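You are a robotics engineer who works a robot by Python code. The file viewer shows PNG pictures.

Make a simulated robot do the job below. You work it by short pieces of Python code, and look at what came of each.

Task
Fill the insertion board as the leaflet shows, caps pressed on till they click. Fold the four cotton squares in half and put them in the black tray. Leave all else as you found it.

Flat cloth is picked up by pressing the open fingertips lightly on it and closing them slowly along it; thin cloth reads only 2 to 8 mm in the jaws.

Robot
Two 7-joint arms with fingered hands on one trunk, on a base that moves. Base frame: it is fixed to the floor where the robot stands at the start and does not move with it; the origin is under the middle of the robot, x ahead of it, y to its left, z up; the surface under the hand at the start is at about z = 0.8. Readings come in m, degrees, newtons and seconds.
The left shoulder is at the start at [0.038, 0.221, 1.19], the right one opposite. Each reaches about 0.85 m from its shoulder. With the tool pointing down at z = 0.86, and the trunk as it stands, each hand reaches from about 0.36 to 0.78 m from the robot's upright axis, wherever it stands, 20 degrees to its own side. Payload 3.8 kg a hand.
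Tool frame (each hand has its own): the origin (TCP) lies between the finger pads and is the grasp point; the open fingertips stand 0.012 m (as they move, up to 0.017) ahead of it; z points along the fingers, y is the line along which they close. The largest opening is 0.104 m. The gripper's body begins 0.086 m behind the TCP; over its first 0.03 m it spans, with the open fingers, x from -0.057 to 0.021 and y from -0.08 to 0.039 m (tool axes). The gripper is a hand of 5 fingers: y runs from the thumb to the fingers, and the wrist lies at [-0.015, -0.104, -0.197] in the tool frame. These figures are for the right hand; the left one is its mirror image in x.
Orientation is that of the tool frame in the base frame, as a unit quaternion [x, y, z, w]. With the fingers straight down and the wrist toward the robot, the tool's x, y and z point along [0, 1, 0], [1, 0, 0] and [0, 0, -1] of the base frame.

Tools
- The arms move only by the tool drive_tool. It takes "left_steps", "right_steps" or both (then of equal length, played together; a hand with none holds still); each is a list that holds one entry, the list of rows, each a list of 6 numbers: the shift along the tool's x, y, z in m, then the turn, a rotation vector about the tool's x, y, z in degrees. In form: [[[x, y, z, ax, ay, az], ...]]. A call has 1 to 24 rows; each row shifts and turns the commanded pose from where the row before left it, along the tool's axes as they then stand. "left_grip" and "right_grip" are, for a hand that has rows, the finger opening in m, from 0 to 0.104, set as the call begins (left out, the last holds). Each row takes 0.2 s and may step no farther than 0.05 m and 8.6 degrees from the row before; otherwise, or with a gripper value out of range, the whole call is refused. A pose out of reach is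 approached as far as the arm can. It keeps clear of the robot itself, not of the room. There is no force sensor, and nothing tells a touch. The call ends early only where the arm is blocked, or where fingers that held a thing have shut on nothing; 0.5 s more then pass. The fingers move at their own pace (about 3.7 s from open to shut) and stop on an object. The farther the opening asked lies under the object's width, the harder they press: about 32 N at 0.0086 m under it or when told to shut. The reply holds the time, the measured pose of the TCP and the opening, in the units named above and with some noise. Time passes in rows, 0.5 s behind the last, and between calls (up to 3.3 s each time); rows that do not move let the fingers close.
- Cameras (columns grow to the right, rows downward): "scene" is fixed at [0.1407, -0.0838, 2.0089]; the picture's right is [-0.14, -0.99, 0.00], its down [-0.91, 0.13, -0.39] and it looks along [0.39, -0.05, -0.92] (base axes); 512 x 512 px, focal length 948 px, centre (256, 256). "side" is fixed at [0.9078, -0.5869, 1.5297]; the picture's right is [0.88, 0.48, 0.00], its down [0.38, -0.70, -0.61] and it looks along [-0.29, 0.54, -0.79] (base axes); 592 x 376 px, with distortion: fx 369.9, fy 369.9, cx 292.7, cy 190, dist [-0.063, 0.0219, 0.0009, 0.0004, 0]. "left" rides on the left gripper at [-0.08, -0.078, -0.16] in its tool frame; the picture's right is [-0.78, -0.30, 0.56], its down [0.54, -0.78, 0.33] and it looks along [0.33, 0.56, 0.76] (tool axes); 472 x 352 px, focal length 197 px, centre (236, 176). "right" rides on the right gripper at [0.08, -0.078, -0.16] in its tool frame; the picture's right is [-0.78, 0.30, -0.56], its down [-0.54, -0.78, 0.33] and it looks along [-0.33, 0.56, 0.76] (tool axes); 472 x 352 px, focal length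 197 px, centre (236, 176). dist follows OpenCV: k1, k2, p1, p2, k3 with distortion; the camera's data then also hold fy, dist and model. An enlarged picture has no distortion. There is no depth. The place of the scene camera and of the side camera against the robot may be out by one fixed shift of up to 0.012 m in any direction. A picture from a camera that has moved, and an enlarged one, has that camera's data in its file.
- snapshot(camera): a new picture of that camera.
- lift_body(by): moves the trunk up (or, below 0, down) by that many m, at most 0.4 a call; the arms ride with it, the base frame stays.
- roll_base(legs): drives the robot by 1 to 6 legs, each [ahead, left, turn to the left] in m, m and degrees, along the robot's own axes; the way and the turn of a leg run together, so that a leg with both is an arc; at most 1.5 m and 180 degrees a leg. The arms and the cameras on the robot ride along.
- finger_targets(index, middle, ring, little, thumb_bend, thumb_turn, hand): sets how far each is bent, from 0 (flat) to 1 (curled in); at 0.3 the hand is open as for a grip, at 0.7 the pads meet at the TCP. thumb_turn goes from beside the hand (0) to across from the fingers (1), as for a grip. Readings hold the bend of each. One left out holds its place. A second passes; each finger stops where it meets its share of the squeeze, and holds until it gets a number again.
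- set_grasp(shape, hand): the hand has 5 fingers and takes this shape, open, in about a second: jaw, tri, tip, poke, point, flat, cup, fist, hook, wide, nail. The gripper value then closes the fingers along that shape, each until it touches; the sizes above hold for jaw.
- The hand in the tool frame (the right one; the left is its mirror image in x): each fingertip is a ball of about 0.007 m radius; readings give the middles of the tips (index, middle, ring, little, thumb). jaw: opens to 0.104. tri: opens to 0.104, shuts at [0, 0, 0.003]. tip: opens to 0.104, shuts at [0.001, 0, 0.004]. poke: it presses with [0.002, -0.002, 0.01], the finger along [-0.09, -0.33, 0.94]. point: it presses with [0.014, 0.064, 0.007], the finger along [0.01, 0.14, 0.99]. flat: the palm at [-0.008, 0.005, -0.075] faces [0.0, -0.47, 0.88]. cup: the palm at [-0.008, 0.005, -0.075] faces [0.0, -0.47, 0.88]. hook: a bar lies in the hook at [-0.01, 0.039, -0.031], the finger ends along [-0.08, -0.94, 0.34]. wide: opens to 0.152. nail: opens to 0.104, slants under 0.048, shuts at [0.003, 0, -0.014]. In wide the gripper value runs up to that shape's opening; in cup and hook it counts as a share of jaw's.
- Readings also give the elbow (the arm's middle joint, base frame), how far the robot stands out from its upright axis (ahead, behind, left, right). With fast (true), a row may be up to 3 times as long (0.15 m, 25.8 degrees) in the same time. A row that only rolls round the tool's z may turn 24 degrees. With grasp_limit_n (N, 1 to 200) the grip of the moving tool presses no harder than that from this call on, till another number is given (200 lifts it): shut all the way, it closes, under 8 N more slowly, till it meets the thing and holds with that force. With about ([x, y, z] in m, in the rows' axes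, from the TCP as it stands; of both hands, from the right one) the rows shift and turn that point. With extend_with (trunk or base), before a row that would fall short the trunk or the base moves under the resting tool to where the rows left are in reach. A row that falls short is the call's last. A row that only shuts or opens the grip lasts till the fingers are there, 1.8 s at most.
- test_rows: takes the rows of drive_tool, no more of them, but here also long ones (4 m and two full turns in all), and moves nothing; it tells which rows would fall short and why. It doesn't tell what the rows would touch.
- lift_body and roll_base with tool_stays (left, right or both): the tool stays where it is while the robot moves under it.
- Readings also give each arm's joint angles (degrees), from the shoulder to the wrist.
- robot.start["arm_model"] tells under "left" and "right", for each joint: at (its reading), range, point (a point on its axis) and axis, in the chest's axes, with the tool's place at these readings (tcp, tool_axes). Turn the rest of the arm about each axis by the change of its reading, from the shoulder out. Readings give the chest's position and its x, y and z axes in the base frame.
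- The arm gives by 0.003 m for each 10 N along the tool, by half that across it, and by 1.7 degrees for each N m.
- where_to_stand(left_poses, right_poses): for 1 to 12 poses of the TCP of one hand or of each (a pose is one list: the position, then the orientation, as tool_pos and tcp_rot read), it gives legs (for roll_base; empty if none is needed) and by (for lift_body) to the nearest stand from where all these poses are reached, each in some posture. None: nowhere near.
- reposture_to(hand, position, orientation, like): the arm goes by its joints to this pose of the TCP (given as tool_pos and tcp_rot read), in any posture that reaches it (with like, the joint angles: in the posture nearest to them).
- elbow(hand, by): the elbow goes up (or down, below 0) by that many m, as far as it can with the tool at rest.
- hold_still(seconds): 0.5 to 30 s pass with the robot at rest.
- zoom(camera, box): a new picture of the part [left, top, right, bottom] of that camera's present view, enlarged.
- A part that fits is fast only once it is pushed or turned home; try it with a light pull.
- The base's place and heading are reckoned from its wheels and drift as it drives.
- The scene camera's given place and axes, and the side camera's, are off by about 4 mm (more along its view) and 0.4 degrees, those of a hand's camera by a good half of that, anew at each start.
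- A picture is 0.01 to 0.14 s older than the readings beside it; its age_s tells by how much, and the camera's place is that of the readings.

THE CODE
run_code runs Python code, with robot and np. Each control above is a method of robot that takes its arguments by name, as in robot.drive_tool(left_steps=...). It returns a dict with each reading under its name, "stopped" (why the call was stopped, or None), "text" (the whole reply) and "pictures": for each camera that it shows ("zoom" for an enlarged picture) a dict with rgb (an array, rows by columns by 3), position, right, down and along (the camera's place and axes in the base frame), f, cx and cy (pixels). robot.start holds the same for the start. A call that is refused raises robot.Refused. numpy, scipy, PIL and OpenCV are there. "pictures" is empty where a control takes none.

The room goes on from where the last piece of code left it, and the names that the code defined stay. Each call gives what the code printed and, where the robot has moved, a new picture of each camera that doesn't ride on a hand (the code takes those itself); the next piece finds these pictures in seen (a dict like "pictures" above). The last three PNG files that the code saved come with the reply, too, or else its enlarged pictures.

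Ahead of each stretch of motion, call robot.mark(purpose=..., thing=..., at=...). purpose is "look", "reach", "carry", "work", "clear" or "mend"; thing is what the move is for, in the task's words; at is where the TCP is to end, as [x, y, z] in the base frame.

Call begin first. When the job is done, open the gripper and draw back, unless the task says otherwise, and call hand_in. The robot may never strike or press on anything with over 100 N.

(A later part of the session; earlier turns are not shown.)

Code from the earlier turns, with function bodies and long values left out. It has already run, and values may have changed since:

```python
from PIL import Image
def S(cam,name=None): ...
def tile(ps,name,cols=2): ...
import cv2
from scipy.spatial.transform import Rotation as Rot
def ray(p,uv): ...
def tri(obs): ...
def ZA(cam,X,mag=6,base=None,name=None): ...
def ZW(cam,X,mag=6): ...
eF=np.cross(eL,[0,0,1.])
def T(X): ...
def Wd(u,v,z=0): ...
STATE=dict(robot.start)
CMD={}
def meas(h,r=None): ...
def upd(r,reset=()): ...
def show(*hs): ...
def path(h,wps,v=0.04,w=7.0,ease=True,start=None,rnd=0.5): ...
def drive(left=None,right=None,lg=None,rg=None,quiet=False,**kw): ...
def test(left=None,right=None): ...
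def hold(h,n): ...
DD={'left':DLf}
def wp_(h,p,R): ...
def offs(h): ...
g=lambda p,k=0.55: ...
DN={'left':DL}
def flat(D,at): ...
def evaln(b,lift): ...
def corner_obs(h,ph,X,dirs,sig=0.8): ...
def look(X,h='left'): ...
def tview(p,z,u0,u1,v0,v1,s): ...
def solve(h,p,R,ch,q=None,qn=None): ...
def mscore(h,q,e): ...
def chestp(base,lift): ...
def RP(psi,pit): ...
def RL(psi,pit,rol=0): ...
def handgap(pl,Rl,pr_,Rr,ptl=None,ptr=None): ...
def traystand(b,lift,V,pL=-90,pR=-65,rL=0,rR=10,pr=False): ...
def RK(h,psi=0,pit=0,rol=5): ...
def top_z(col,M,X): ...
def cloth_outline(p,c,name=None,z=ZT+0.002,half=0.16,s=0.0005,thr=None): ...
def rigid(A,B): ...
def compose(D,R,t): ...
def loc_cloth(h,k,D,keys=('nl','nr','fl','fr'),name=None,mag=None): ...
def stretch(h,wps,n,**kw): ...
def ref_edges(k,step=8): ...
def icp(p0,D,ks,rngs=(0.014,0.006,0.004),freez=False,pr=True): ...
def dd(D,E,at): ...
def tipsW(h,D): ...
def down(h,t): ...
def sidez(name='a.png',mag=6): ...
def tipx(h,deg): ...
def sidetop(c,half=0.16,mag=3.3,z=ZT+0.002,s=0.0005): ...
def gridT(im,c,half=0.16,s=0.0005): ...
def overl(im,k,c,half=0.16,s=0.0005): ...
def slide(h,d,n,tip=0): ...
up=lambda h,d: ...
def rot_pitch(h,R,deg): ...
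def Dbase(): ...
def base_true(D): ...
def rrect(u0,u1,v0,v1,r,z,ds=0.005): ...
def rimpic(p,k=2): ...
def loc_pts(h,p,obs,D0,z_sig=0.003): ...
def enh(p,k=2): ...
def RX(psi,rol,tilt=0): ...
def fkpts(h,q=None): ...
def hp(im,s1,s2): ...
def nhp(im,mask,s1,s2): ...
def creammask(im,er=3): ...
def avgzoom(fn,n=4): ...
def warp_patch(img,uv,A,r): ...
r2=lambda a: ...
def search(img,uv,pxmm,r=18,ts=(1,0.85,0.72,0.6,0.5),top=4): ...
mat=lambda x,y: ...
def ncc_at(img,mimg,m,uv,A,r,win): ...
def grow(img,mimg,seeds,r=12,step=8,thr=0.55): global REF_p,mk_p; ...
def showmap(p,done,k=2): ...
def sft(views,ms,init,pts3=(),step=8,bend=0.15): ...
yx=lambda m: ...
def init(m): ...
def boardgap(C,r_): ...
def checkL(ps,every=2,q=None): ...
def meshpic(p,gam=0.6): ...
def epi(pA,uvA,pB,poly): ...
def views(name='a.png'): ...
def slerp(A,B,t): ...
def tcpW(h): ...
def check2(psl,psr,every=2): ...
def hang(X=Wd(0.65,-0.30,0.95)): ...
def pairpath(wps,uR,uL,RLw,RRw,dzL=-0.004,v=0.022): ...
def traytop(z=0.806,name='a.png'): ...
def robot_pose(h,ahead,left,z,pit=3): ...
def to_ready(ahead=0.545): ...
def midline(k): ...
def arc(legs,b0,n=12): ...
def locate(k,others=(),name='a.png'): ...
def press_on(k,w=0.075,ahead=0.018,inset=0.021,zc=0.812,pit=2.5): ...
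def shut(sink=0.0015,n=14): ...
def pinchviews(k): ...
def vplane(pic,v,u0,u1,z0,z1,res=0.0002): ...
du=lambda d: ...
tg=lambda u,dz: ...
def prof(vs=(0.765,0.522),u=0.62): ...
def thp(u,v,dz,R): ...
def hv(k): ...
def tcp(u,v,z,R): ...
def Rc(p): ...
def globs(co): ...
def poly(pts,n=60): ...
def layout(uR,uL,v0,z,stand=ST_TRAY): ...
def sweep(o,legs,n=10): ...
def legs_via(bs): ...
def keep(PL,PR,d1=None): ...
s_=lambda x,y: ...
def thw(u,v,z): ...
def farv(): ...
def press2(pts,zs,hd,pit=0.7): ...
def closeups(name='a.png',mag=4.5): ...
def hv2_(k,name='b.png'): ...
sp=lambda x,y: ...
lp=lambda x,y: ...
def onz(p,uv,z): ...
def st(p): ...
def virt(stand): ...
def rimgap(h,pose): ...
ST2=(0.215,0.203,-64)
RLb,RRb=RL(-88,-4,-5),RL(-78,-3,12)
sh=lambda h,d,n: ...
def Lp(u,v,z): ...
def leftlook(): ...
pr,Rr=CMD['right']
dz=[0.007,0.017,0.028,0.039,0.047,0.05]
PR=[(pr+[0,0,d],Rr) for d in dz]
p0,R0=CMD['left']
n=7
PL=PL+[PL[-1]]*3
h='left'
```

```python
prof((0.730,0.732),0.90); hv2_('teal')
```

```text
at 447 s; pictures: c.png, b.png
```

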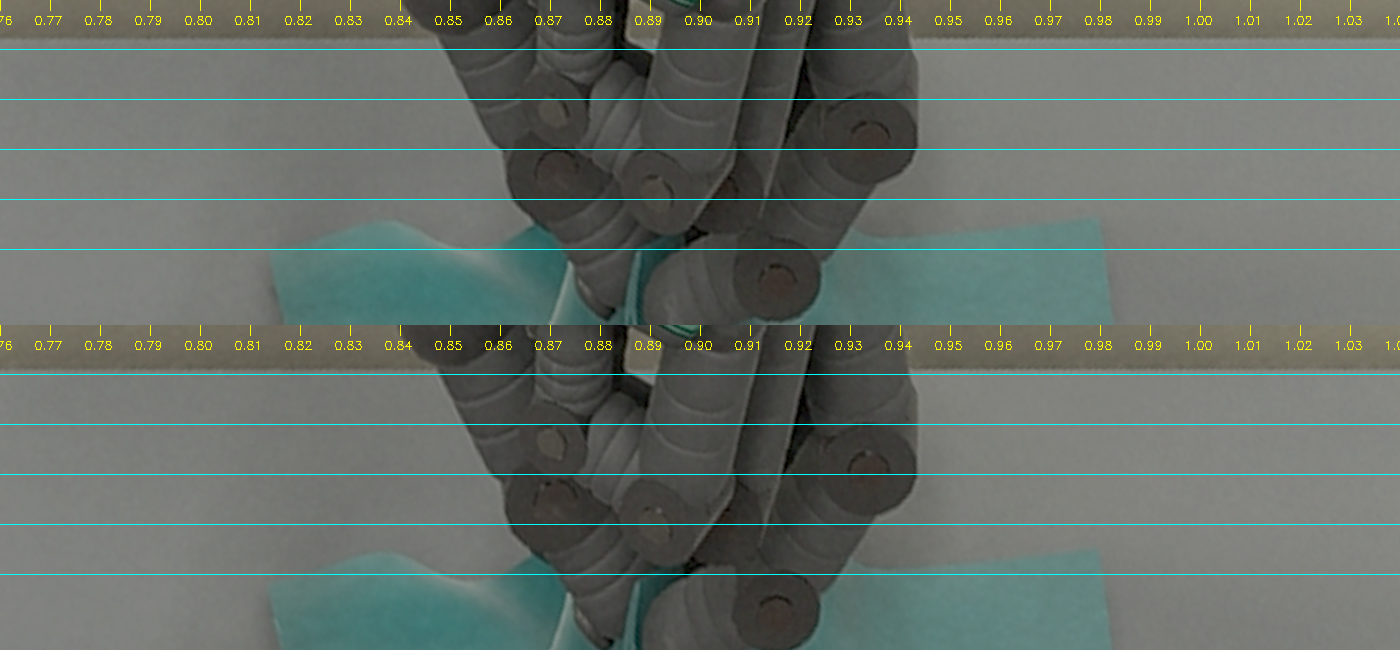

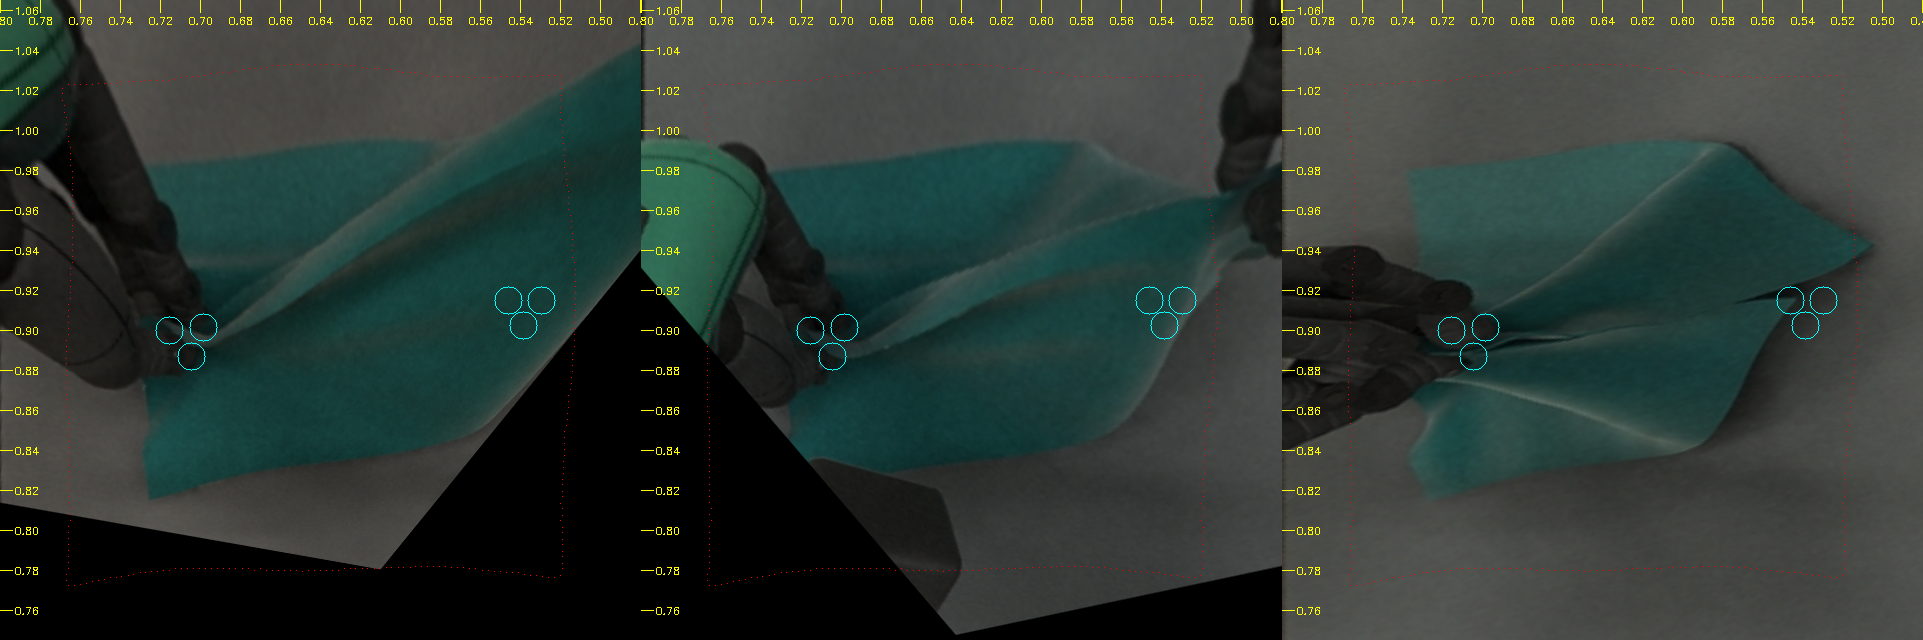

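```python
pl,Rl=CMD['left']; pr,Rr=CMD['right']
tl=lambda h,p:T(DD[h].W(p))
d0=np.linalg.norm(tl('left',meas('left')[0])-tl('right',meas('right')[0])); print('d0',d0,tl('left',meas('left')[0]),tl('right',meas('right')[0]))
RL2=DD['left'].repR(RK('left',0.8,1.0,4))
zl=[0.819,0.829,0.843,0.862,0.885,0.908,0.930,0.948,0.958]; zr=[0.918,0.918,0.919,0.921,0.926,0.934,0.945,0.954,0.958]
PL=[];PR=[]
for i,(a,b) in enumerate(zip(zl,zr)):
    t=(i+1)/len(zl); dv=np.sqrt(0.196**2-(a-b)**2); vr=0.537-0.008*t
    PL.append(wp_('left',Wd(0.9055-0.012*t,vr+dv,a),np.eye(3))[:1]+(slerp(Rl,RL2,t) if False else Rot.from_rotvec(Rot.from_matrix(RL2@Rl.T).as_rotvec()*t).as_matrix()@Rl,))
    PR.append((wp_('right',Wd(0.907-0.015*t,vr,b),np.eye(3))[0],Rr))
print(tl('left',CMD['left'][0]),tl('right',CMD['right'][0]))
check2(PL,PR,1); test(PL,PR)
```

```text
d0 0.19907014369831053 [0.9046 0.7057 0.813 ] [0.9057 0.5367 0.9183]
[0.9055 0.706  0.8104] [0.907  0.537  0.9179]
0 l [0.904 0.705 0.819] e0.000 m38 q2 15 brd 0.47 r [0.905 0.536 0.918] e0.000 m49 q2 26 brd 0.21  gap 0.063 dist 0.196
1 l [0.903 0.71  0.829] e0.000 m39 q2 16 brd 0.47 r [0.904 0.535 0.918] e0.000 m49 q2 26 brd 0.21  gap 0.054 dist 0.196
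2 l [0.901 0.715 0.843] e0.000 m41 q2 18 brd 0.48 r [0.902 0.534 0.919] e0.000 m50 q2 27 brd 0.21  gap 0.044 dist 0.196
3 l [0.9   0.72  0.862] e0.000 m42 q2 19 brd 0.49 r [0.9   0.533 0.921] e0.000 m50 q2 27 brd 0.21  gap 0.031 dist 0.196
4 l [0.899 0.724 0.885] e0.000 m43 q2 20 brd 0.50 r [0.899 0.533 0.926] e0.000 m50 q2 28 brd 0.21  gap 0.019 dist 0.196
5 l [0.897 0.726 0.908] e0.000 m44 q2 21 brd 0.51 r [0.897 0.532 0.934] e0.000 m49 q2 28 brd 0.21  gap 0.012 dist 0.196
6 l [0.896 0.726 0.93 ] e0.000 m43 q2 21 brd 0.52 r [0.895 0.531 0.945] e0.000 m48 q2 29 brd 0.22  gap 0.008 dist 0.196
7 l [0.895 0.726 0.948] e0.000 m41 q2 21 brd 0.53 r [0.894 0.53  0.954] e0.000 m47 q2 29 brd 0.22  gap 0.007 dist 0.196
8 l [0.893 0.725 0.958] e0.000 m40 q2 21 brd 0.53 r [0.892 0.529 0.958] e0.000 m46 q2 30 brd 0.22  gap 0.007 dist 0.196
every row is in reach
left fingertips at the last pose, as now bent (base frame): [[0.989, 0.582, 0.958], [0.991, 0.599, 0.957], [0.992, 0.619, 1.024], [0.992, 0.631, 1.028], [0.975, 0.591, 0.957]]
right fingertips at the last pose, as now bent (base frame): [[0.967, 0.391, 0.953], [0.965, 0.374, 0.952], [0.948, 0.355, 1.018], [0.944, 0.344, 1.022], [0.954, 0.385, 0.954]]
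at 447 s; pictures: scene, side
```

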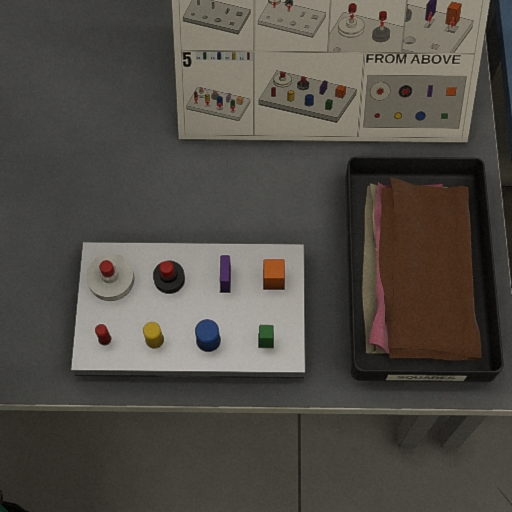

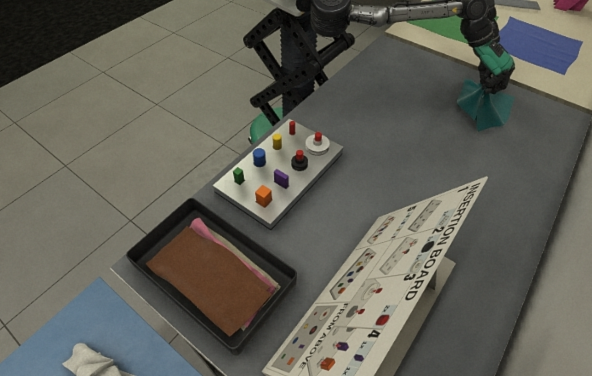

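```python
RL2=DD['left'].repR(RK('left',0.8,1.0,8)); RR2=DD['right'].repR(RK('right',0.8,0.7,6))
rs=lambda A,B,t:Rot.from_rotvec(Rot.from_matrix(B@A.T).as_rotvec()*t).as_matrix()@A
PL=[];PR=[]
for i,(a,b) in enumerate(zip(zl,zr)):
    t=(i+1)/len(zl); dv=np.sqrt(0.196**2-(a-b)**2); vr=0.537-0.008*t
    PL.append((wp_('left',Wd(0.9055-0.012*t,vr+dv,a),np.eye(3))[0],rs(Rl,RL2,t)))
    PR.append((wp_('right',Wd(0.907-0.015*t,vr,b),np.eye(3))[0],rs(Rr,RR2,t)))
check2(PL,PR,2); t_=test(PL,PR)
robot.mark(purpose='work',thing='teal cotton square',at=[float(x) for x in PR[-1][0]])
drive(left=PL,right=PR)
z,pl_,pr_=hang(Wd(0.893,0.627,0.90)); closeups('c.png')
```

```text
0 l [0.904 0.705 0.819] e0.000 m38 q2 15 brd 0.47 r [0.905 0.536 0.918] e0.000 m49 q2 26 brd 0.21  gap 0.064 dist 0.196
2 l [0.901 0.715 0.843] e0.000 m41 q2 18 brd 0.49 r [0.902 0.534 0.919] e0.000 m50 q2 27 brd 0.21  gap 0.046 dist 0.196
4 l [0.899 0.724 0.885] e0.000 m44 q2 21 brd 0.51 r [0.899 0.533 0.926] e0.000 m51 q2 28 brd 0.21  gap 0.027 dist 0.196
6 l [0.896 0.726 0.93 ] e0.000 m45 q2 22 brd 0.53 r [0.895 0.531 0.945] e0.000 m49 q2 29 brd 0.21  gap 0.023 dist 0.196
8 l [0.893 0.725 0.958] e0.000 m42 q2 23 brd 0.55 r [0.892 0.529 0.958] e0.000 m48 q2 30 brd 0.21  gap 0.027 dist 0.196
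every row is in reach
left fingertips at the last pose, as now bent (base frame): [[0.989, 0.582, 0.958], [0.991, 0.599, 0.956], [0.993, 0.623, 1.021], [0.993, 0.636, 1.025], [0.975, 0.591, 0.957]]
right fingertips at the last pose, as now bent (base frame): [[0.967, 0.391, 0.953], [0.965, 0.374, 0.952], [0.947, 0.352, 1.017], [0.944, 0.341, 1.02], [0.954, 0.385, 0.954]]
left pos [0.9929 0.5893 0.9591] T [0.8883 0.7376 0.9591] yaw -8.2 z [-0.003 -0.137 -0.991] cmd-meas mm [ 0.3  0.1 -0.7] deg [-0.2  0.   0.1] open 0.0006 q [66.1, 23.2, -50.5, 76.6, 37.6, -72.8, 41.9]
right pos [0.9565 0.3838 0.9546] T [0.8845 0.529  0.9546] yaw -9.0 z [ 0.028  0.103 -0.994] cmd-meas mm [ 1.6  0.7 -0.2] deg [-0.1 -0.   0.3] open 0.0063 q [74.6, 30.7, -65.7, 78.2, 47.4, -67.5, 47.1]
t 449.4 base [0.3265, 0.5984, -8.8] chest [0.323, 0.5969, 1.195] [0.0949, -0.0149, 0.9954] [-0.266, 0.19]
at 453 s; pictures: scene, side, a.png, b.png, c.png
```

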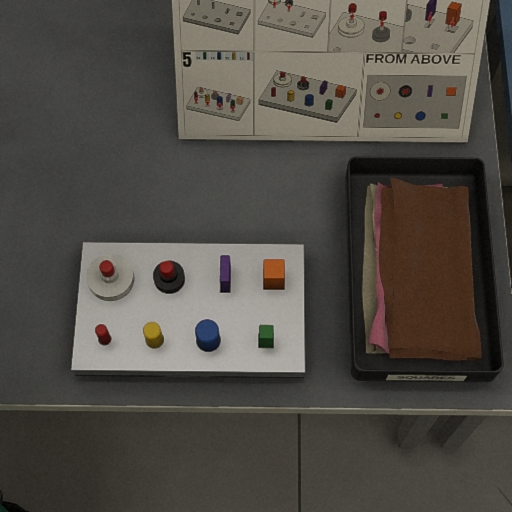

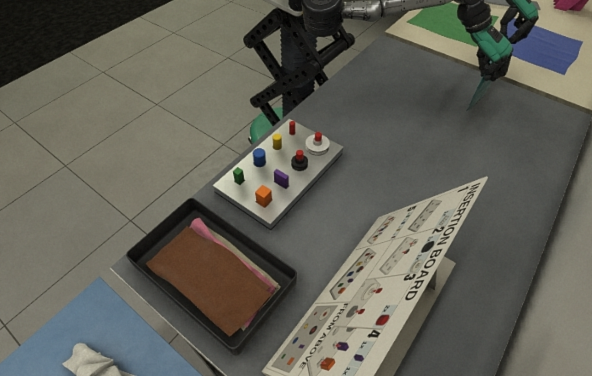

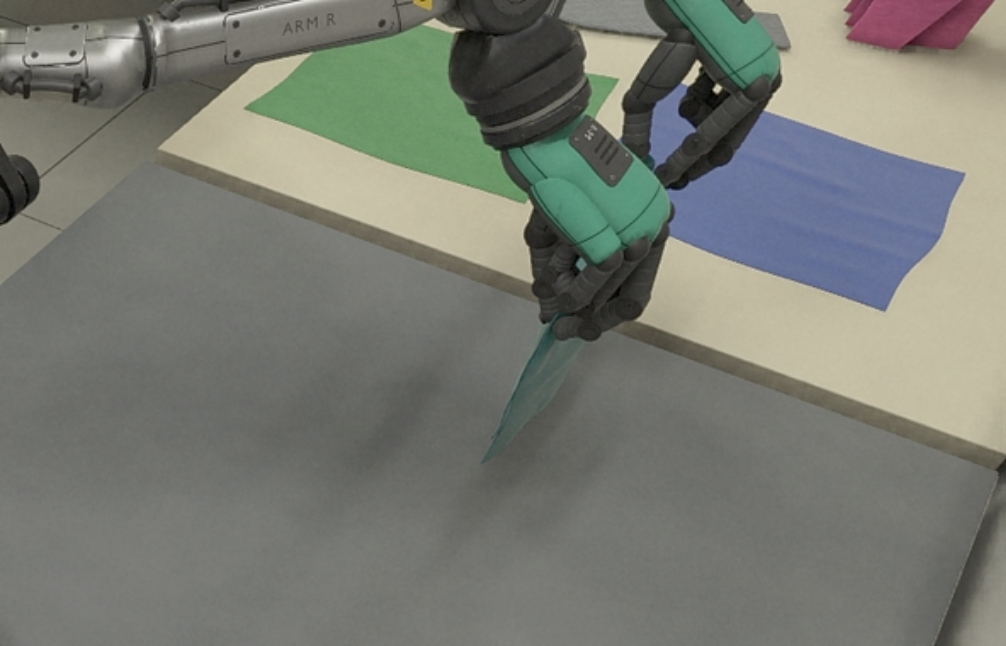

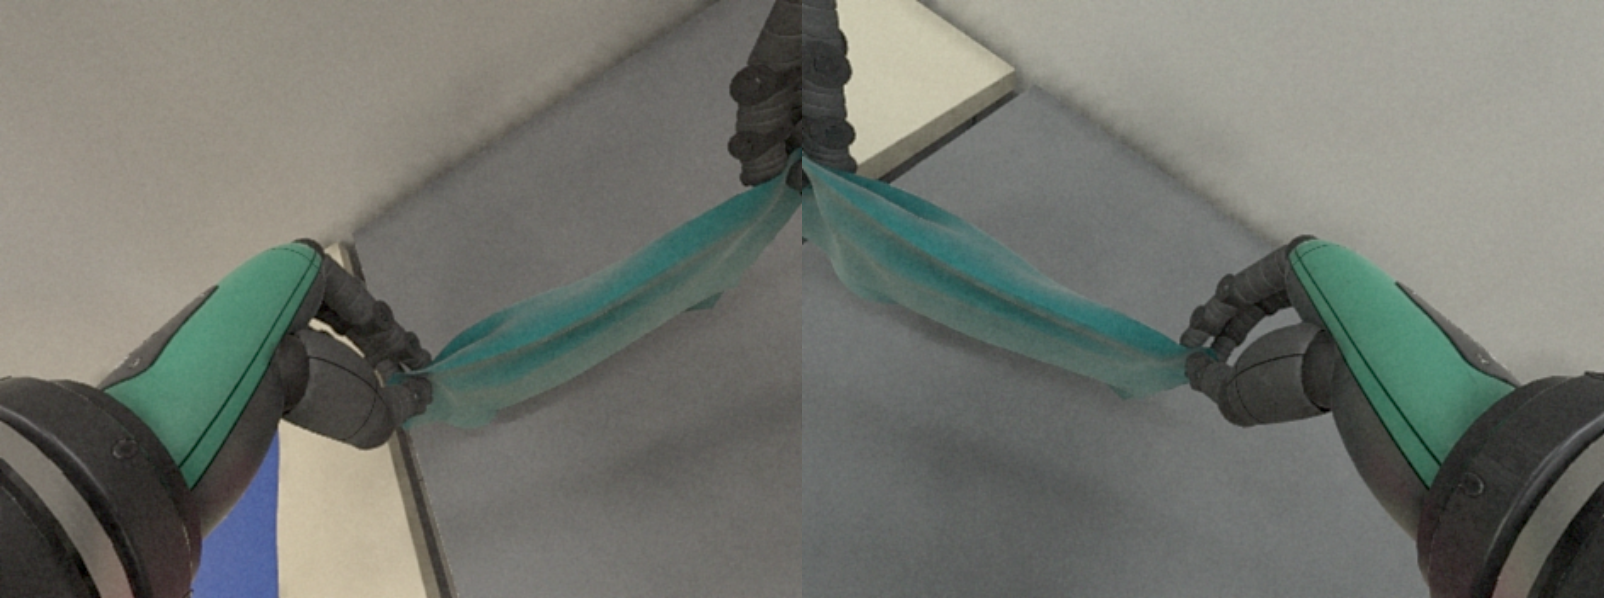

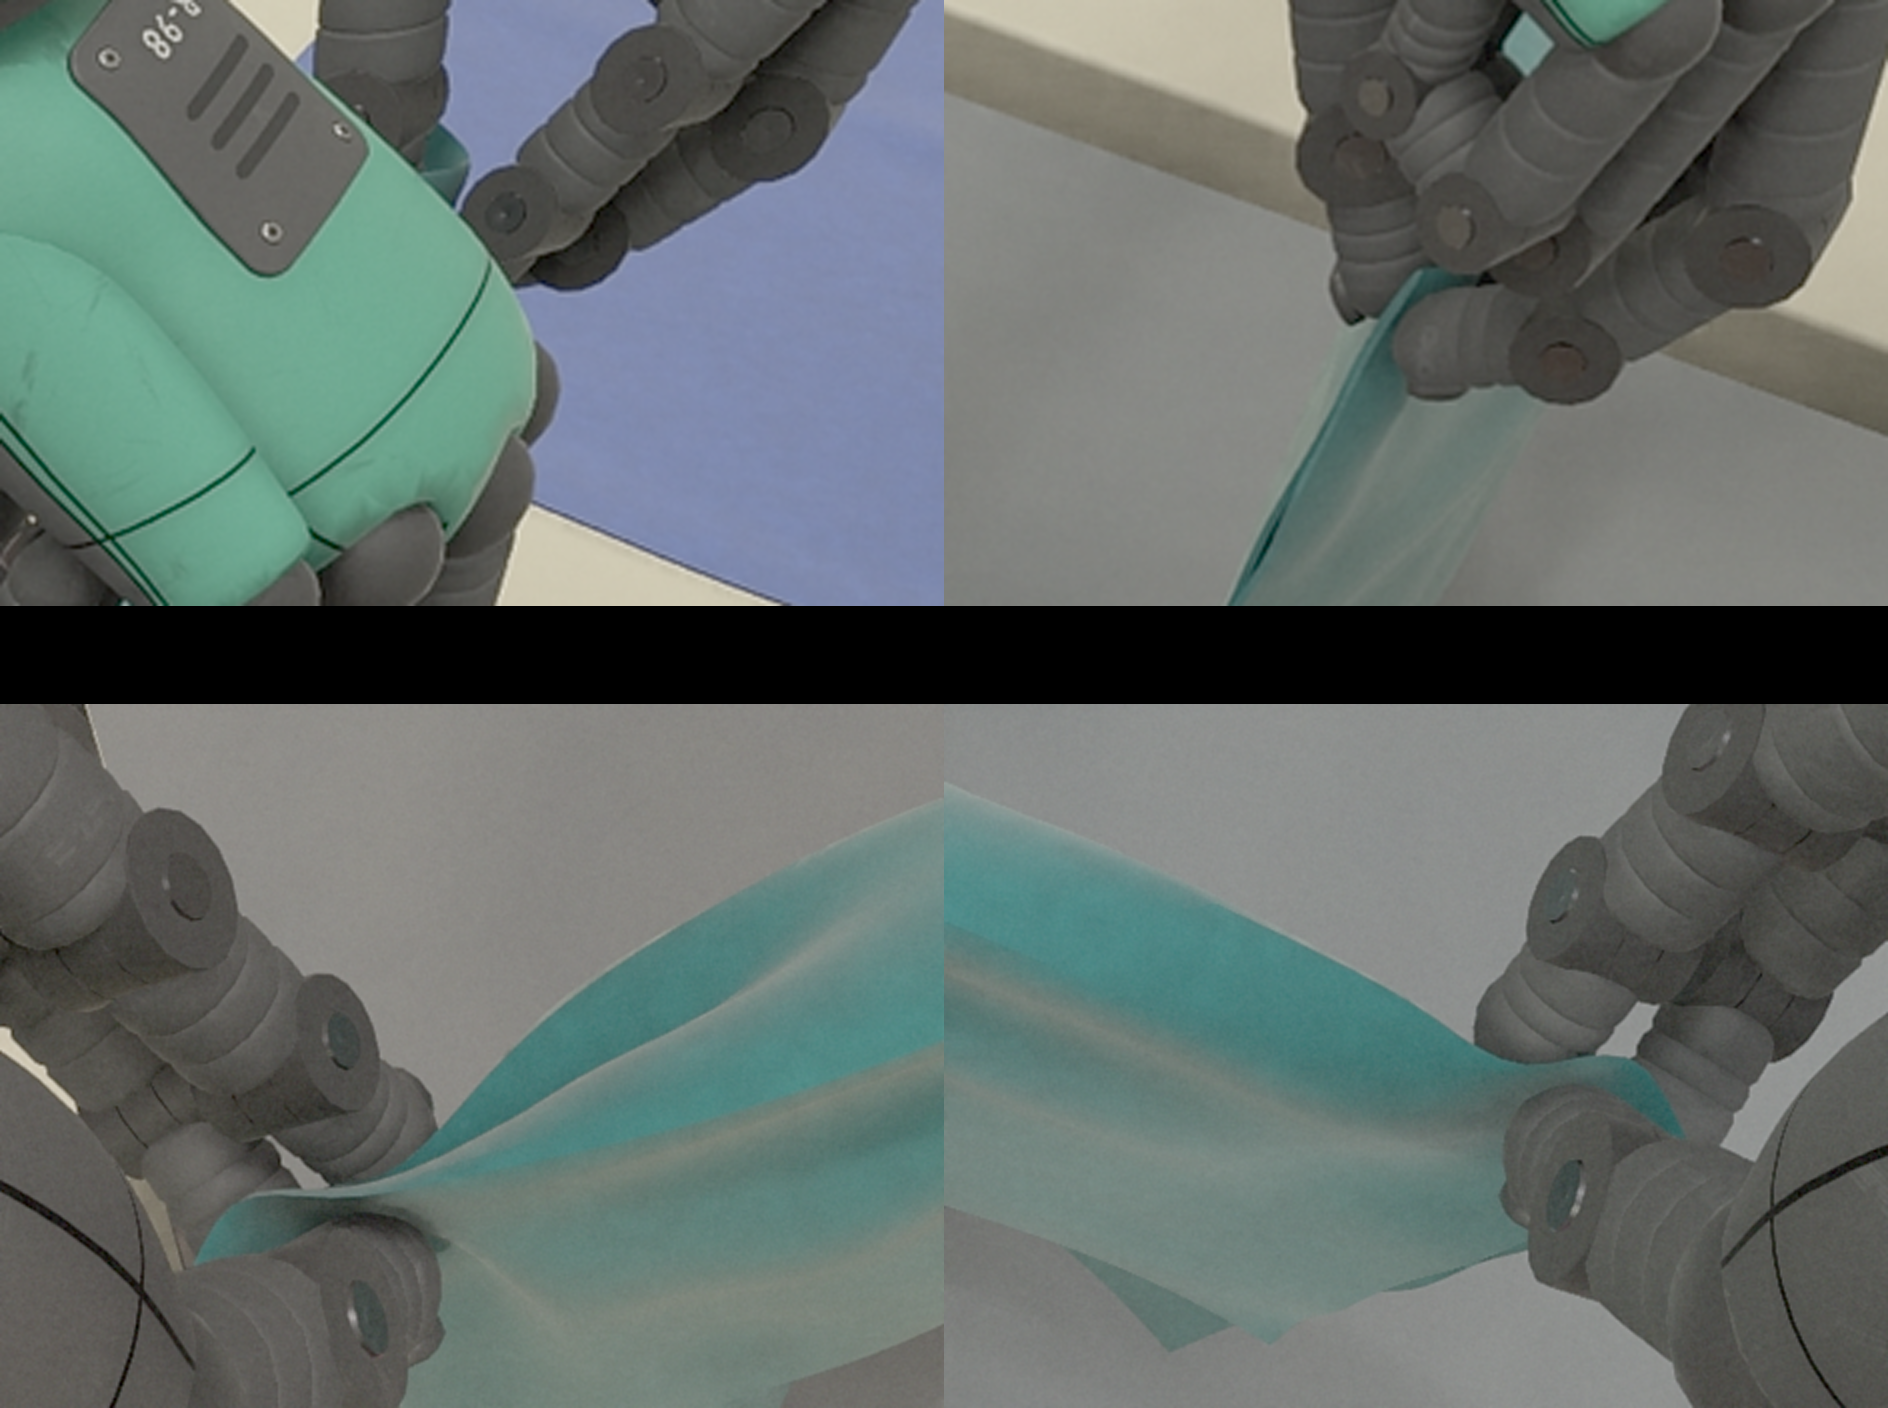

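```python
for h in('left','right'): print(h,STATE[h+'_fingertips'],STATE[h+'_bend'],STATE[h+'_opening'])
ZZ={}; ims=[]
for e_,X in(('L',Wd(0.89,0.74,0.87)),('R',Wd(0.89,0.52,0.85))):
    for h in('left','right'):
        p=S(h); z=avgzoom(lambda:ZA(h,DN[h].rep(X),4,p),2); ZZ[e_,h]=dict(DN[h].pic(z),rgb=z['rgb']); ims.append(cv2.resize(g(z,0.6),None,fx=2,fy=2,interpolation=cv2.INTER_CUBIC))
tile(ims,'a.png',2)
z=avgzoom(lambda:ZW('side',Wd(0.893,0.56,0.88),6),2); ZZ['s']=z; Image.fromarray(cv2.resize(g(z,0.6),None,fx=2,fy=2,interpolation=cv2.INTER_CUBIC)).save('b.png')
```

```text
left [[-0.0071, -0.0037, 0.0018], [0.0097, -0.0045, 0.0023], [0.0254, -0.0039, -0.0661], [0.0371, -0.0063, -0.0708], [-0.0011, -0.0168, 0.0027]] [0.72, 0.73, 1.0, 1.0, 0.62, 1.0] 0.0006
right [[0.0089, 0.0091, 0.0032], [-0.0079, 0.0091, 0.0024], [-0.026, -0.0043, -0.0651], [-0.0371, -0.0052, -0.0701], [0.0015, -0.0034, 0.0006]] [0.69, 0.7, 1.0, 1.0, 0.73, 1.0] 0.0063
at 460 s; pictures: a.png, b.png
```

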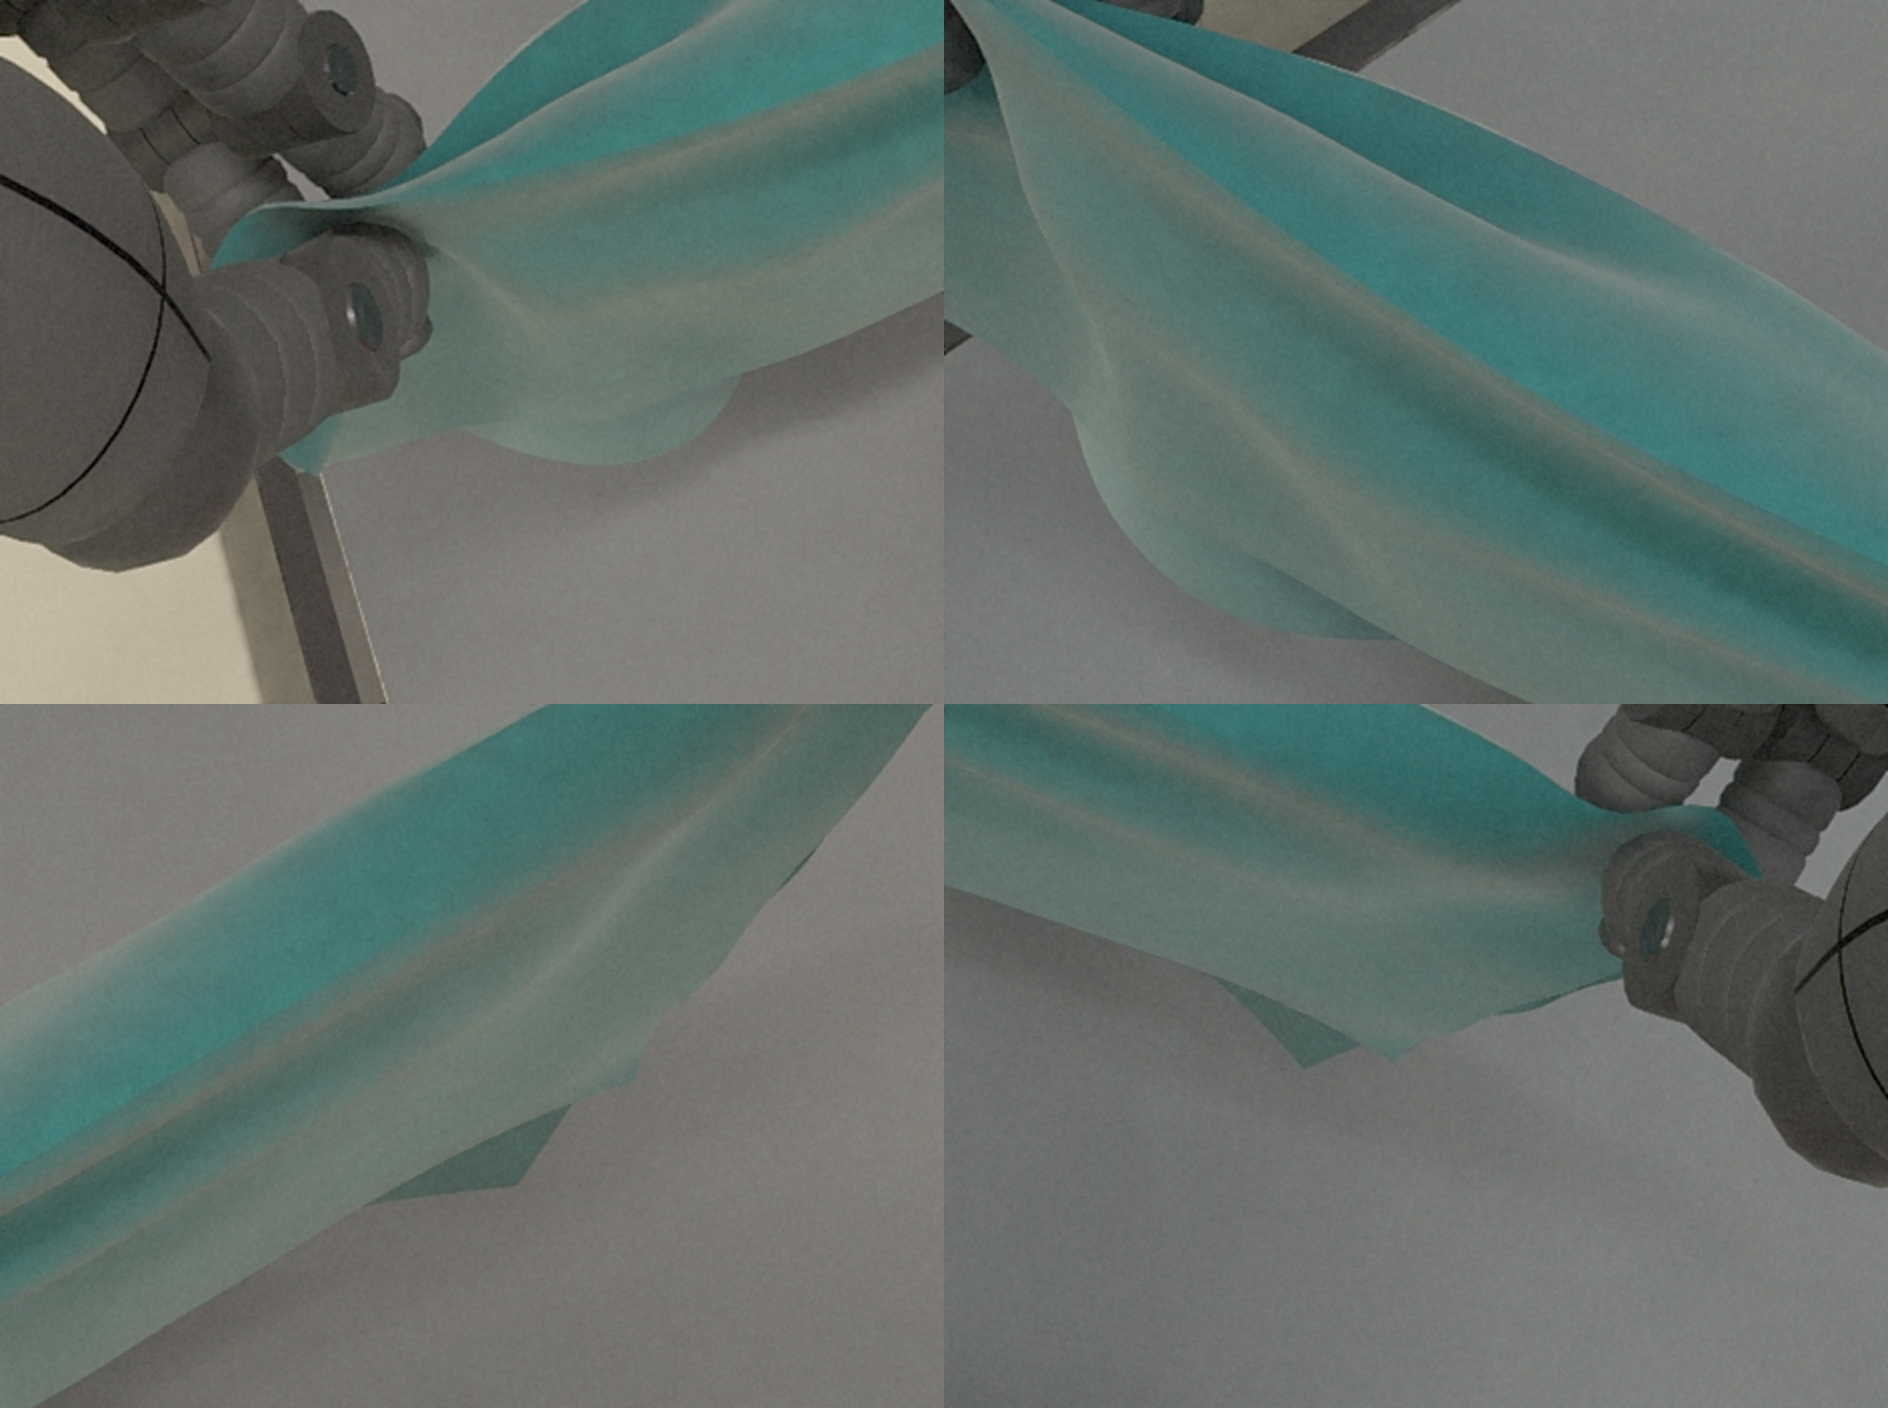

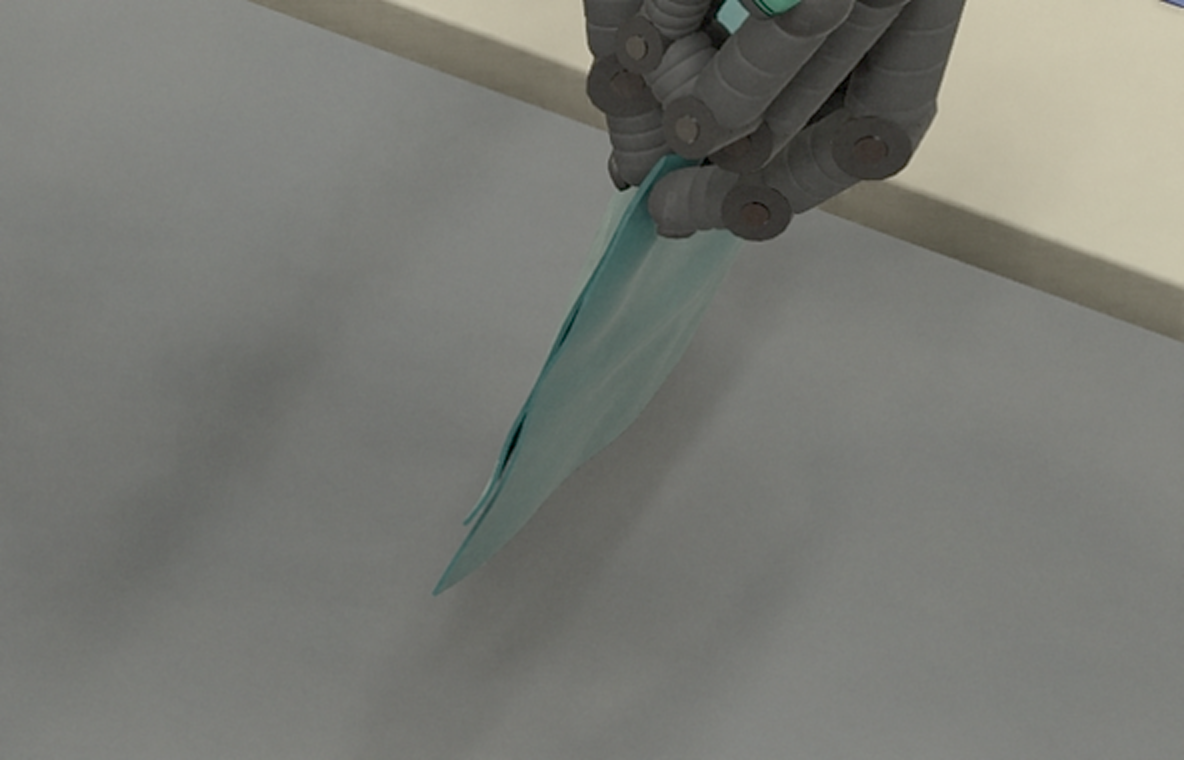

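```python
for nm,obs in(('near R',[(ZZ['R','left'],(637/2,375/2)),(ZZ['R','right'],(450/2,360/2)),(ZZ['s'],(465/2,523/2))]),('far R',[(ZZ['R','left'],(518/2,481/2)),(ZZ['R','right'],(361/2,364/2)),(ZZ['s'],(435/2,595/2))])):
    X,res=tri(obs); print(nm,T(X).round(4),np.round(res,4))
for h in('left','right'):
    t=tipsW(h,DN[h]); print(h,'pinch',T((t[0]+t[1]+2*t[4])/4).round(4))
p=ZZ['L','left']; d=ray(p,(315/2,473/2))
for u in(0.87,0.88,0.89):
    k=(u-T(p['position'])[0])/T(d)[0]; print(T(p['position']+k*d).round(3))
print(base_true(Dbase()),ST2)
DDs=dict(DD); DD.update(virt(ST2))
CW={'left':wp_('left',Wd(0.742,-0.17,1.012),RLb),'right':wp_('right',Wd(0.547,-0.17,1.012),RRb)}
DD.update(DDs)
for h in CW: print(h,T(DD[h].W(CW[h][0])).round(3))
n=max(len(path(h,[CW[h]],v=0.035,w=6)) for h in CW)
PL,PR=keep(stretch('left',[CW['left']],n),stretch('right',[CW['right']],n)); print(n); check2(PL,PR,1); test(PL,PR)
```

```text
near R [0.8854 0.5248 0.8563] [0.0005 0.0001 0.0005]
far R [0.8855 0.5331 0.8283] [0.0005 0.0001 0.0004]
left pinch [0.8828 0.7245 0.9562]
right pinch [0.8934 0.5292 0.9567]
[0.87  0.754 0.917]
[0.88  0.77  0.879]
[0.89  0.785 0.842]
[0.2338 0.6331 0.4139] (0.215, 0.203, -64)
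left [0.798 0.947 1.012]
right [0.714 0.771 1.012]
10
0 l [0.887 0.74  0.962] e0.000 m42 q2 26 brd 0.56 r [0.88  0.545 0.962] e0.000 m46 q2 30 brd 0.21  gap 0.028 dist 0.196
1 l [0.877 0.766 0.968] e0.000 m42 q2 30 brd 0.59 r [0.86  0.571 0.968] e0.000 m42 q2 29 brd 0.21  gap 0.031 dist 0.196
2 l [0.866 0.791 0.974] e0.000 m41 q2 34 brd 0.61 r [0.841 0.597 0.974] e0.000 m38 q2 27 brd 0.21  gap 0.034 dist 0.195
3 l [0.856 0.815 0.98 ] e0.000 m41 q2 38 brd 0.64 r [0.821 0.623 0.98 ] e0.000 m34 q2 25 brd 0.22  gap 0.037 dist 0.195
4 l [0.845 0.84  0.985] e0.000 m40 q2 42 brd 0.66 r [0.801 0.65  0.985] e0.000 m30 q2 22 brd 0.23  gap 0.040 dist 0.195
5 l [0.835 0.865 0.991] e0.000 m40 q2 46 brd 0.69 r [0.781 0.677 0.991] e0.000 m27 q2 19 brd 0.24  gap 0.044 dist 0.195
6 l [0.824 0.889 0.997] e0.000 m39 q2 49 brd 0.71 r [0.761 0.704 0.997] e0.000 m23 q2 15 brd 0.25  gap 0.047 dist 0.195
7 l [0.814 0.913 1.003] e0.000 m38 q2 52 brd 0.73 r [0.742 0.731 1.003] e0.000 m19 q2 10 brd 0.26  gap 0.051 dist 0.195
8 l [0.803 0.937 1.009] e0.000 m37 q2 55 brd 0.73 r [0.722 0.759 1.009] e0.000 m16 q2 6 brd 0.28  gap 0.055 dist 0.195
9 l [0.798 0.947 1.012] e0.000 m36 q2 56 brd 0.73 r [0.714 0.771 1.012] e0.000 m15 q2 3 brd 0.29  gap 0.056 dist 0.195
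every row is in reach
left fingertips at the last pose, as now bent (base frame): [[0.927, 0.819, 1.012], [0.935, 0.834, 1.011], [0.951, 0.849, 1.077], [0.956, 0.86, 1.081], [0.919, 0.832, 1.013]]
right fingertips at the last pose, as now bent (base frame): [[0.833, 0.657, 1.008], [0.826, 0.641, 1.005], [0.803, 0.617, 1.067], [0.796, 0.607, 1.069], [0.819, 0.654, 1.008]]
at 463 s; pictures: scene, side
```

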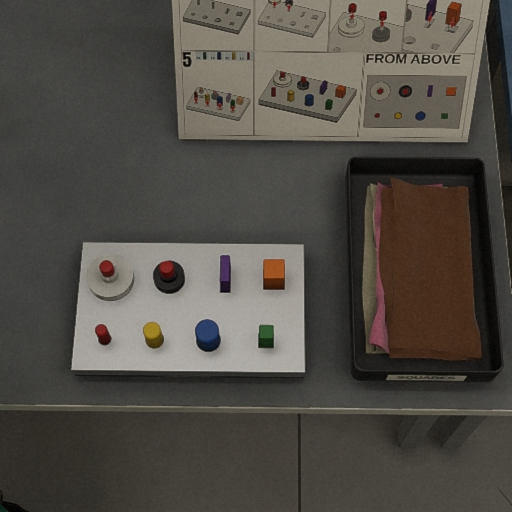

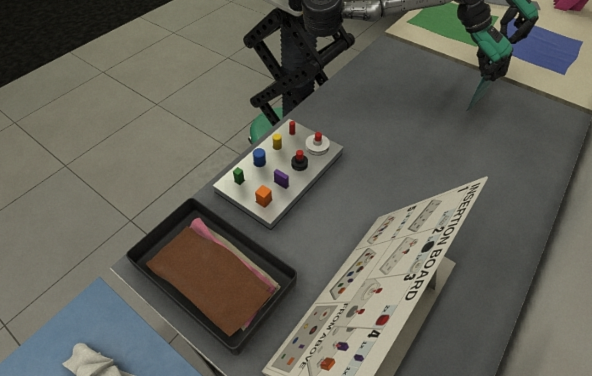

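```python
X,res=tri([(DN['left'].pic(pl_),(341/1.7,241/1.7)),(DN['right'].pic(pr_),(211/1.7,68/1.7))]); print('beige corner',T(X).round(3),np.round(res,4))
W1={}
for h in CW:
    p0,R0=CMD[h]; p1,R1=CW[h]; pm=p0+(p1-p0)*0.25; pm[2]=p0[2]+(p1[2]-p0[2])*0.8; W1[h]=[(pm,rs(R0,R1,0.25)),CW[h]]
n=max(len(path(h,W1[h],v=0.032,w=6)) for h in CW)
PL,PR=keep(stretch('left',W1['left'],n),stretch('right',W1['right'],n)); print(n); check2(PL,PR,3); test(PL,PR)
LEG=legs_via([(0.19,0.43,-50),ST2]); print(LEG,arc(LEG,base_true(Dbase())))
sweep({h:(DD[h].W(CW[h][0]),) for h in CW},LEG,6)
```

```text
beige corner [1.168 0.811 0.825] [0.0011 0.0011]
11
0 l [0.889 0.737 0.967] e0.000 m41 q2 25 brd 0.56 r [0.882 0.541 0.967] e0.000 m45 q2 30 brd 0.21  gap 0.028 dist 0.196
3 l [0.863 0.801 1.001] e0.000 m38 q2 36 brd 0.63 r [0.831 0.608 1.002] e0.000 m34 q2 26 brd 0.23  gap 0.035 dist 0.195
6 l [0.833 0.87  1.007] e0.000 m38 q2 46 brd 0.70 r [0.776 0.683 1.007] e0.000 m25 q2 18 brd 0.24  gap 0.045 dist 0.195
9 l [0.802 0.937 1.011] e0.000 m36 q2 55 brd 0.73 r [0.722 0.76  1.011] e0.000 m16 q2 6 brd 0.28  gap 0.055 dist 0.195
10 l [0.798 0.947 1.012] e0.000 m36 q2 56 brd 0.73 r [0.714 0.771 1.012] e0.000 m15 q2 4 brd 0.29  gap 0.056 dist 0.195
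every row is in reach
left fingertips at the last pose, as now bent (base frame): [[0.927, 0.819, 1.012], [0.935, 0.834, 1.011], [0.951, 0.849, 1.077], [0.956, 0.86, 1.081], [0.919, 0.832, 1.013]]
right fingertips at the last pose, as now bent (base frame): [[0.833, 0.657, 1.008], [0.826, 0.641, 1.005], [0.803, 0.617, 1.067], [0.796, 0.607, 1.069], [0.819, 0.654, 1.008]]
[[0.04688956822311609, -0.20941916536497027, -50.41386530993953], [0.2045025580922792, -0.10292214607321958, -14.0]] (array([  0.215,   0.203, -64.   ]), 'knee gap 0.036')
[ 0.239  0.598 -7.988] [array([0.843, 0.826]), array([0.734, 0.664])]
[  0.24    0.562 -16.391] [array([0.87, 0.7 ]), array([0.739, 0.556])]
[  0.235   0.527 -24.793] [array([0.879, 0.571]), array([0.728, 0.447])]
[  0.225   0.492 -33.195] [array([0.868, 0.442]), array([0.701, 0.342])]
[  0.21    0.46  -41.598] [array([0.839, 0.316]), array([0.659, 0.241])]
[  0.19   0.43 -50.  ] [array([0.792, 0.195]), array([0.602, 0.148])]
[  0.198   0.393 -52.333] [array([0.79 , 0.134]), array([0.599, 0.094])]
[  0.204   0.355 -54.667] [array([0.785, 0.072]), array([0.593, 0.041])]
[  0.209   0.317 -57.   ] [array([0.778, 0.011]), array([ 0.584, -0.013])]
[  0.213   0.279 -59.333] [array([ 0.768, -0.05 ]), array([ 0.574, -0.066])]
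[  0.215   0.241 -61.667] [array([ 0.756, -0.11 ]), array([ 0.562, -0.118])]
[  0.215   0.203 -64.   ] [array([ 0.742, -0.17 ]), array([ 0.547, -0.17 ])]
at 467 s; pictures: scene, side
```

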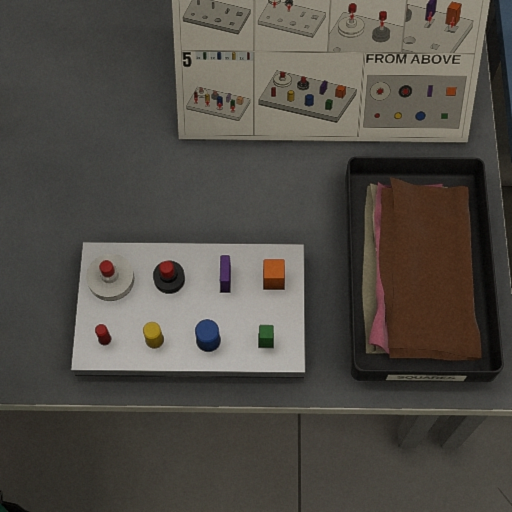

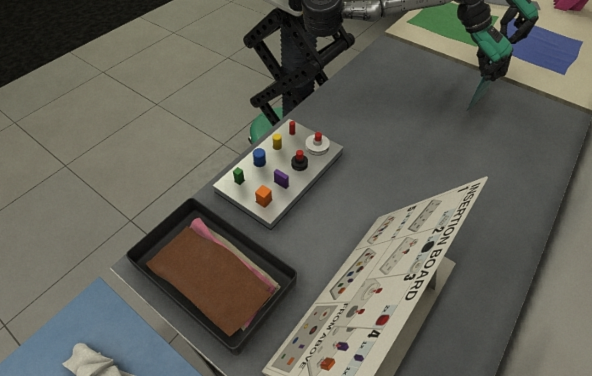

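```python
DDs=dict(DD); DD.update(virt(ST2))
CW={'left':wp_('left',Wd(0.741,-0.17,1.03),RLb),'right':wp_('right',Wd(0.547,-0.17,1.03),RRb)}
DD.update(DDs)
for h in CW:
    p0,R0=CMD[h]; p1,R1=CW[h]; pm=p0+(p1-p0)*0.3; pm[2]=p0[2]+(p1[2]-p0[2])*0.7; W1[h]=[(pm,rs(R0,R1,0.3)),CW[h]]
n=max(len(path(h,W1[h],v=0.03,w=6)) for h in CW)
PL,PR=keep(stretch('left',W1['left'],n),stretch('right',W1['right'],n)); print(n); check2(PL,PR,4); t_=test(PL,PR)
LEG=legs_via([(0.178,0.44,-50),ST2]); print(LEG,arc(LEG,base_true(Dbase())))
if 'every row is in reach' in t_:
    robot.mark(purpose='carry',thing='teal cotton square',at=[float(x) for x in DD['right'].rep(Wd(0.547,-0.17,1.03))])
    r=drive(left=PL,right=PR)
    if not r['stopped']:
        r=upd(robot.roll_base(legs=LEG),reset=('left','right')); print(r['stopped'],STATE['robot x, y, heading'])
        for h in('left','right'): DD[h]=DN[h]=flat(DN[h],meas(h)[0])
        print(base_true(Dbase())); show()
        z,pl_,pr_=hang(Wd(0.65,-0.17,0.95))
        tile([rimpic(dict(DN['left'].pic(pl_),rgb=pl_['rgb'])),rimpic(dict(DN['right'].pic(pr_),rgb=pr_['rgb']))],'c.png',2)
```

```text
12
0 l [0.889 0.736 0.966] e0.000 m42 q2 25 brd 0.56 r [0.883 0.54  0.966] e0.000 m46 q2 30 brd 0.21  gap 0.028 dist 0.196
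4 l [0.857 0.813 1.01 ] e0.000 m37 q2 37 brd 0.65 r [0.821 0.622 1.01 ] e0.000 m32 q2 25 brd 0.23  gap 0.036 dist 0.194
8 l [0.82  0.896 1.023] e0.000 m35 q2 49 brd 0.73 r [0.754 0.714 1.023] e0.000 m20 q2 13 brd 0.26  gap 0.048 dist 0.194
11 l [0.797 0.946 1.03 ] e0.000 m33 q2 55 brd 0.73 r [0.714 0.771 1.03 ] e0.000 m14 q2 3 brd 0.30  gap 0.055 dist 0.194
every row is in reach
left fingertips at the last pose, as now bent (base frame): [[0.927, 0.818, 1.03], [0.934, 0.834, 1.029], [0.95, 0.848, 1.095], [0.955, 0.859, 1.099], [0.918, 0.831, 1.031]]
right fingertips at the last pose, as now bent (base frame): [[0.833, 0.657, 1.026], [0.826, 0.641, 1.023], [0.803, 0.617, 1.085], [0.796, 0.607, 1.087], [0.819, 0.654, 1.026]]
[[0.03130429341056009, -0.20523945795800114, -50.41386530993953], [0.2194621194621128, -0.09829298218718738, -14.0]] (array([  0.215,   0.203, -64.   ]), 'knee gap 0.043')
left pos [0.9332 0.8232 1.0314] T [0.7927 0.9593 1.0314] yaw -32.8 z [-0.109 -0.03  -0.994] cmd-meas mm [-0.2 -0.1 -1. ] deg [-0.1 -0.1 -0.1] open 0.0 q [60.7, 54.8, -33.0, 87.9, 74.6, -82.6, -3.0]
right pos [0.8213 0.6525 1.0268] T [0.7089 0.7731 1.0268] yaw -22.7 z [ 0.072  0.201 -0.977] cmd-meas mm [ 0.4  0.3 -0.4] deg [-0.  -0.3  0.1] open 0.0063 q [81.6, 3.9, -72.7, 95.3, 38.3, -100.5, 95.8]
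t 473.5 base [0.3266, 0.5983, -8.8] chest [0.3237, 0.5971, 1.1935] [0.0964, -0.015, 0.9952] [-0.266, 0.19]
None [0.2348, 0.1746, -73.2]
[  0.2111   0.2001 -63.9861]
left pos [ 0.7015 -0.2803  1.0308] T [ 0.7368 -0.1669  1.0308] yaw -97.5 z [-0.075  0.081 -0.994] cmd-meas mm [0. 0. 0.] deg [0. 0. 0.] open 0.0 q [60.4, 54.9, -32.8, 88.0, 74.7, -82.3, -3.0]
right pos [ 0.4994 -0.2523  1.0259] T [ 0.5328 -0.1709  1.0259] yaw -87.3 z [ 0.212  0.023 -0.977] cmd-meas mm [0. 0. 0.] deg [0. 0. 0.] open 0.0063 q [81.6, 4.0, -72.7, 95.3, 38.3, -100.4, 95.8]
t 478.7 base [0.2348, 0.1746, -73.2] chest [0.2362, 0.1736, 1.1936] [0.0278, -0.094, 0.9952] [-0.265, 0.191]
at 480 s; pictures: scene, side, a.png, b.png, c.png
```

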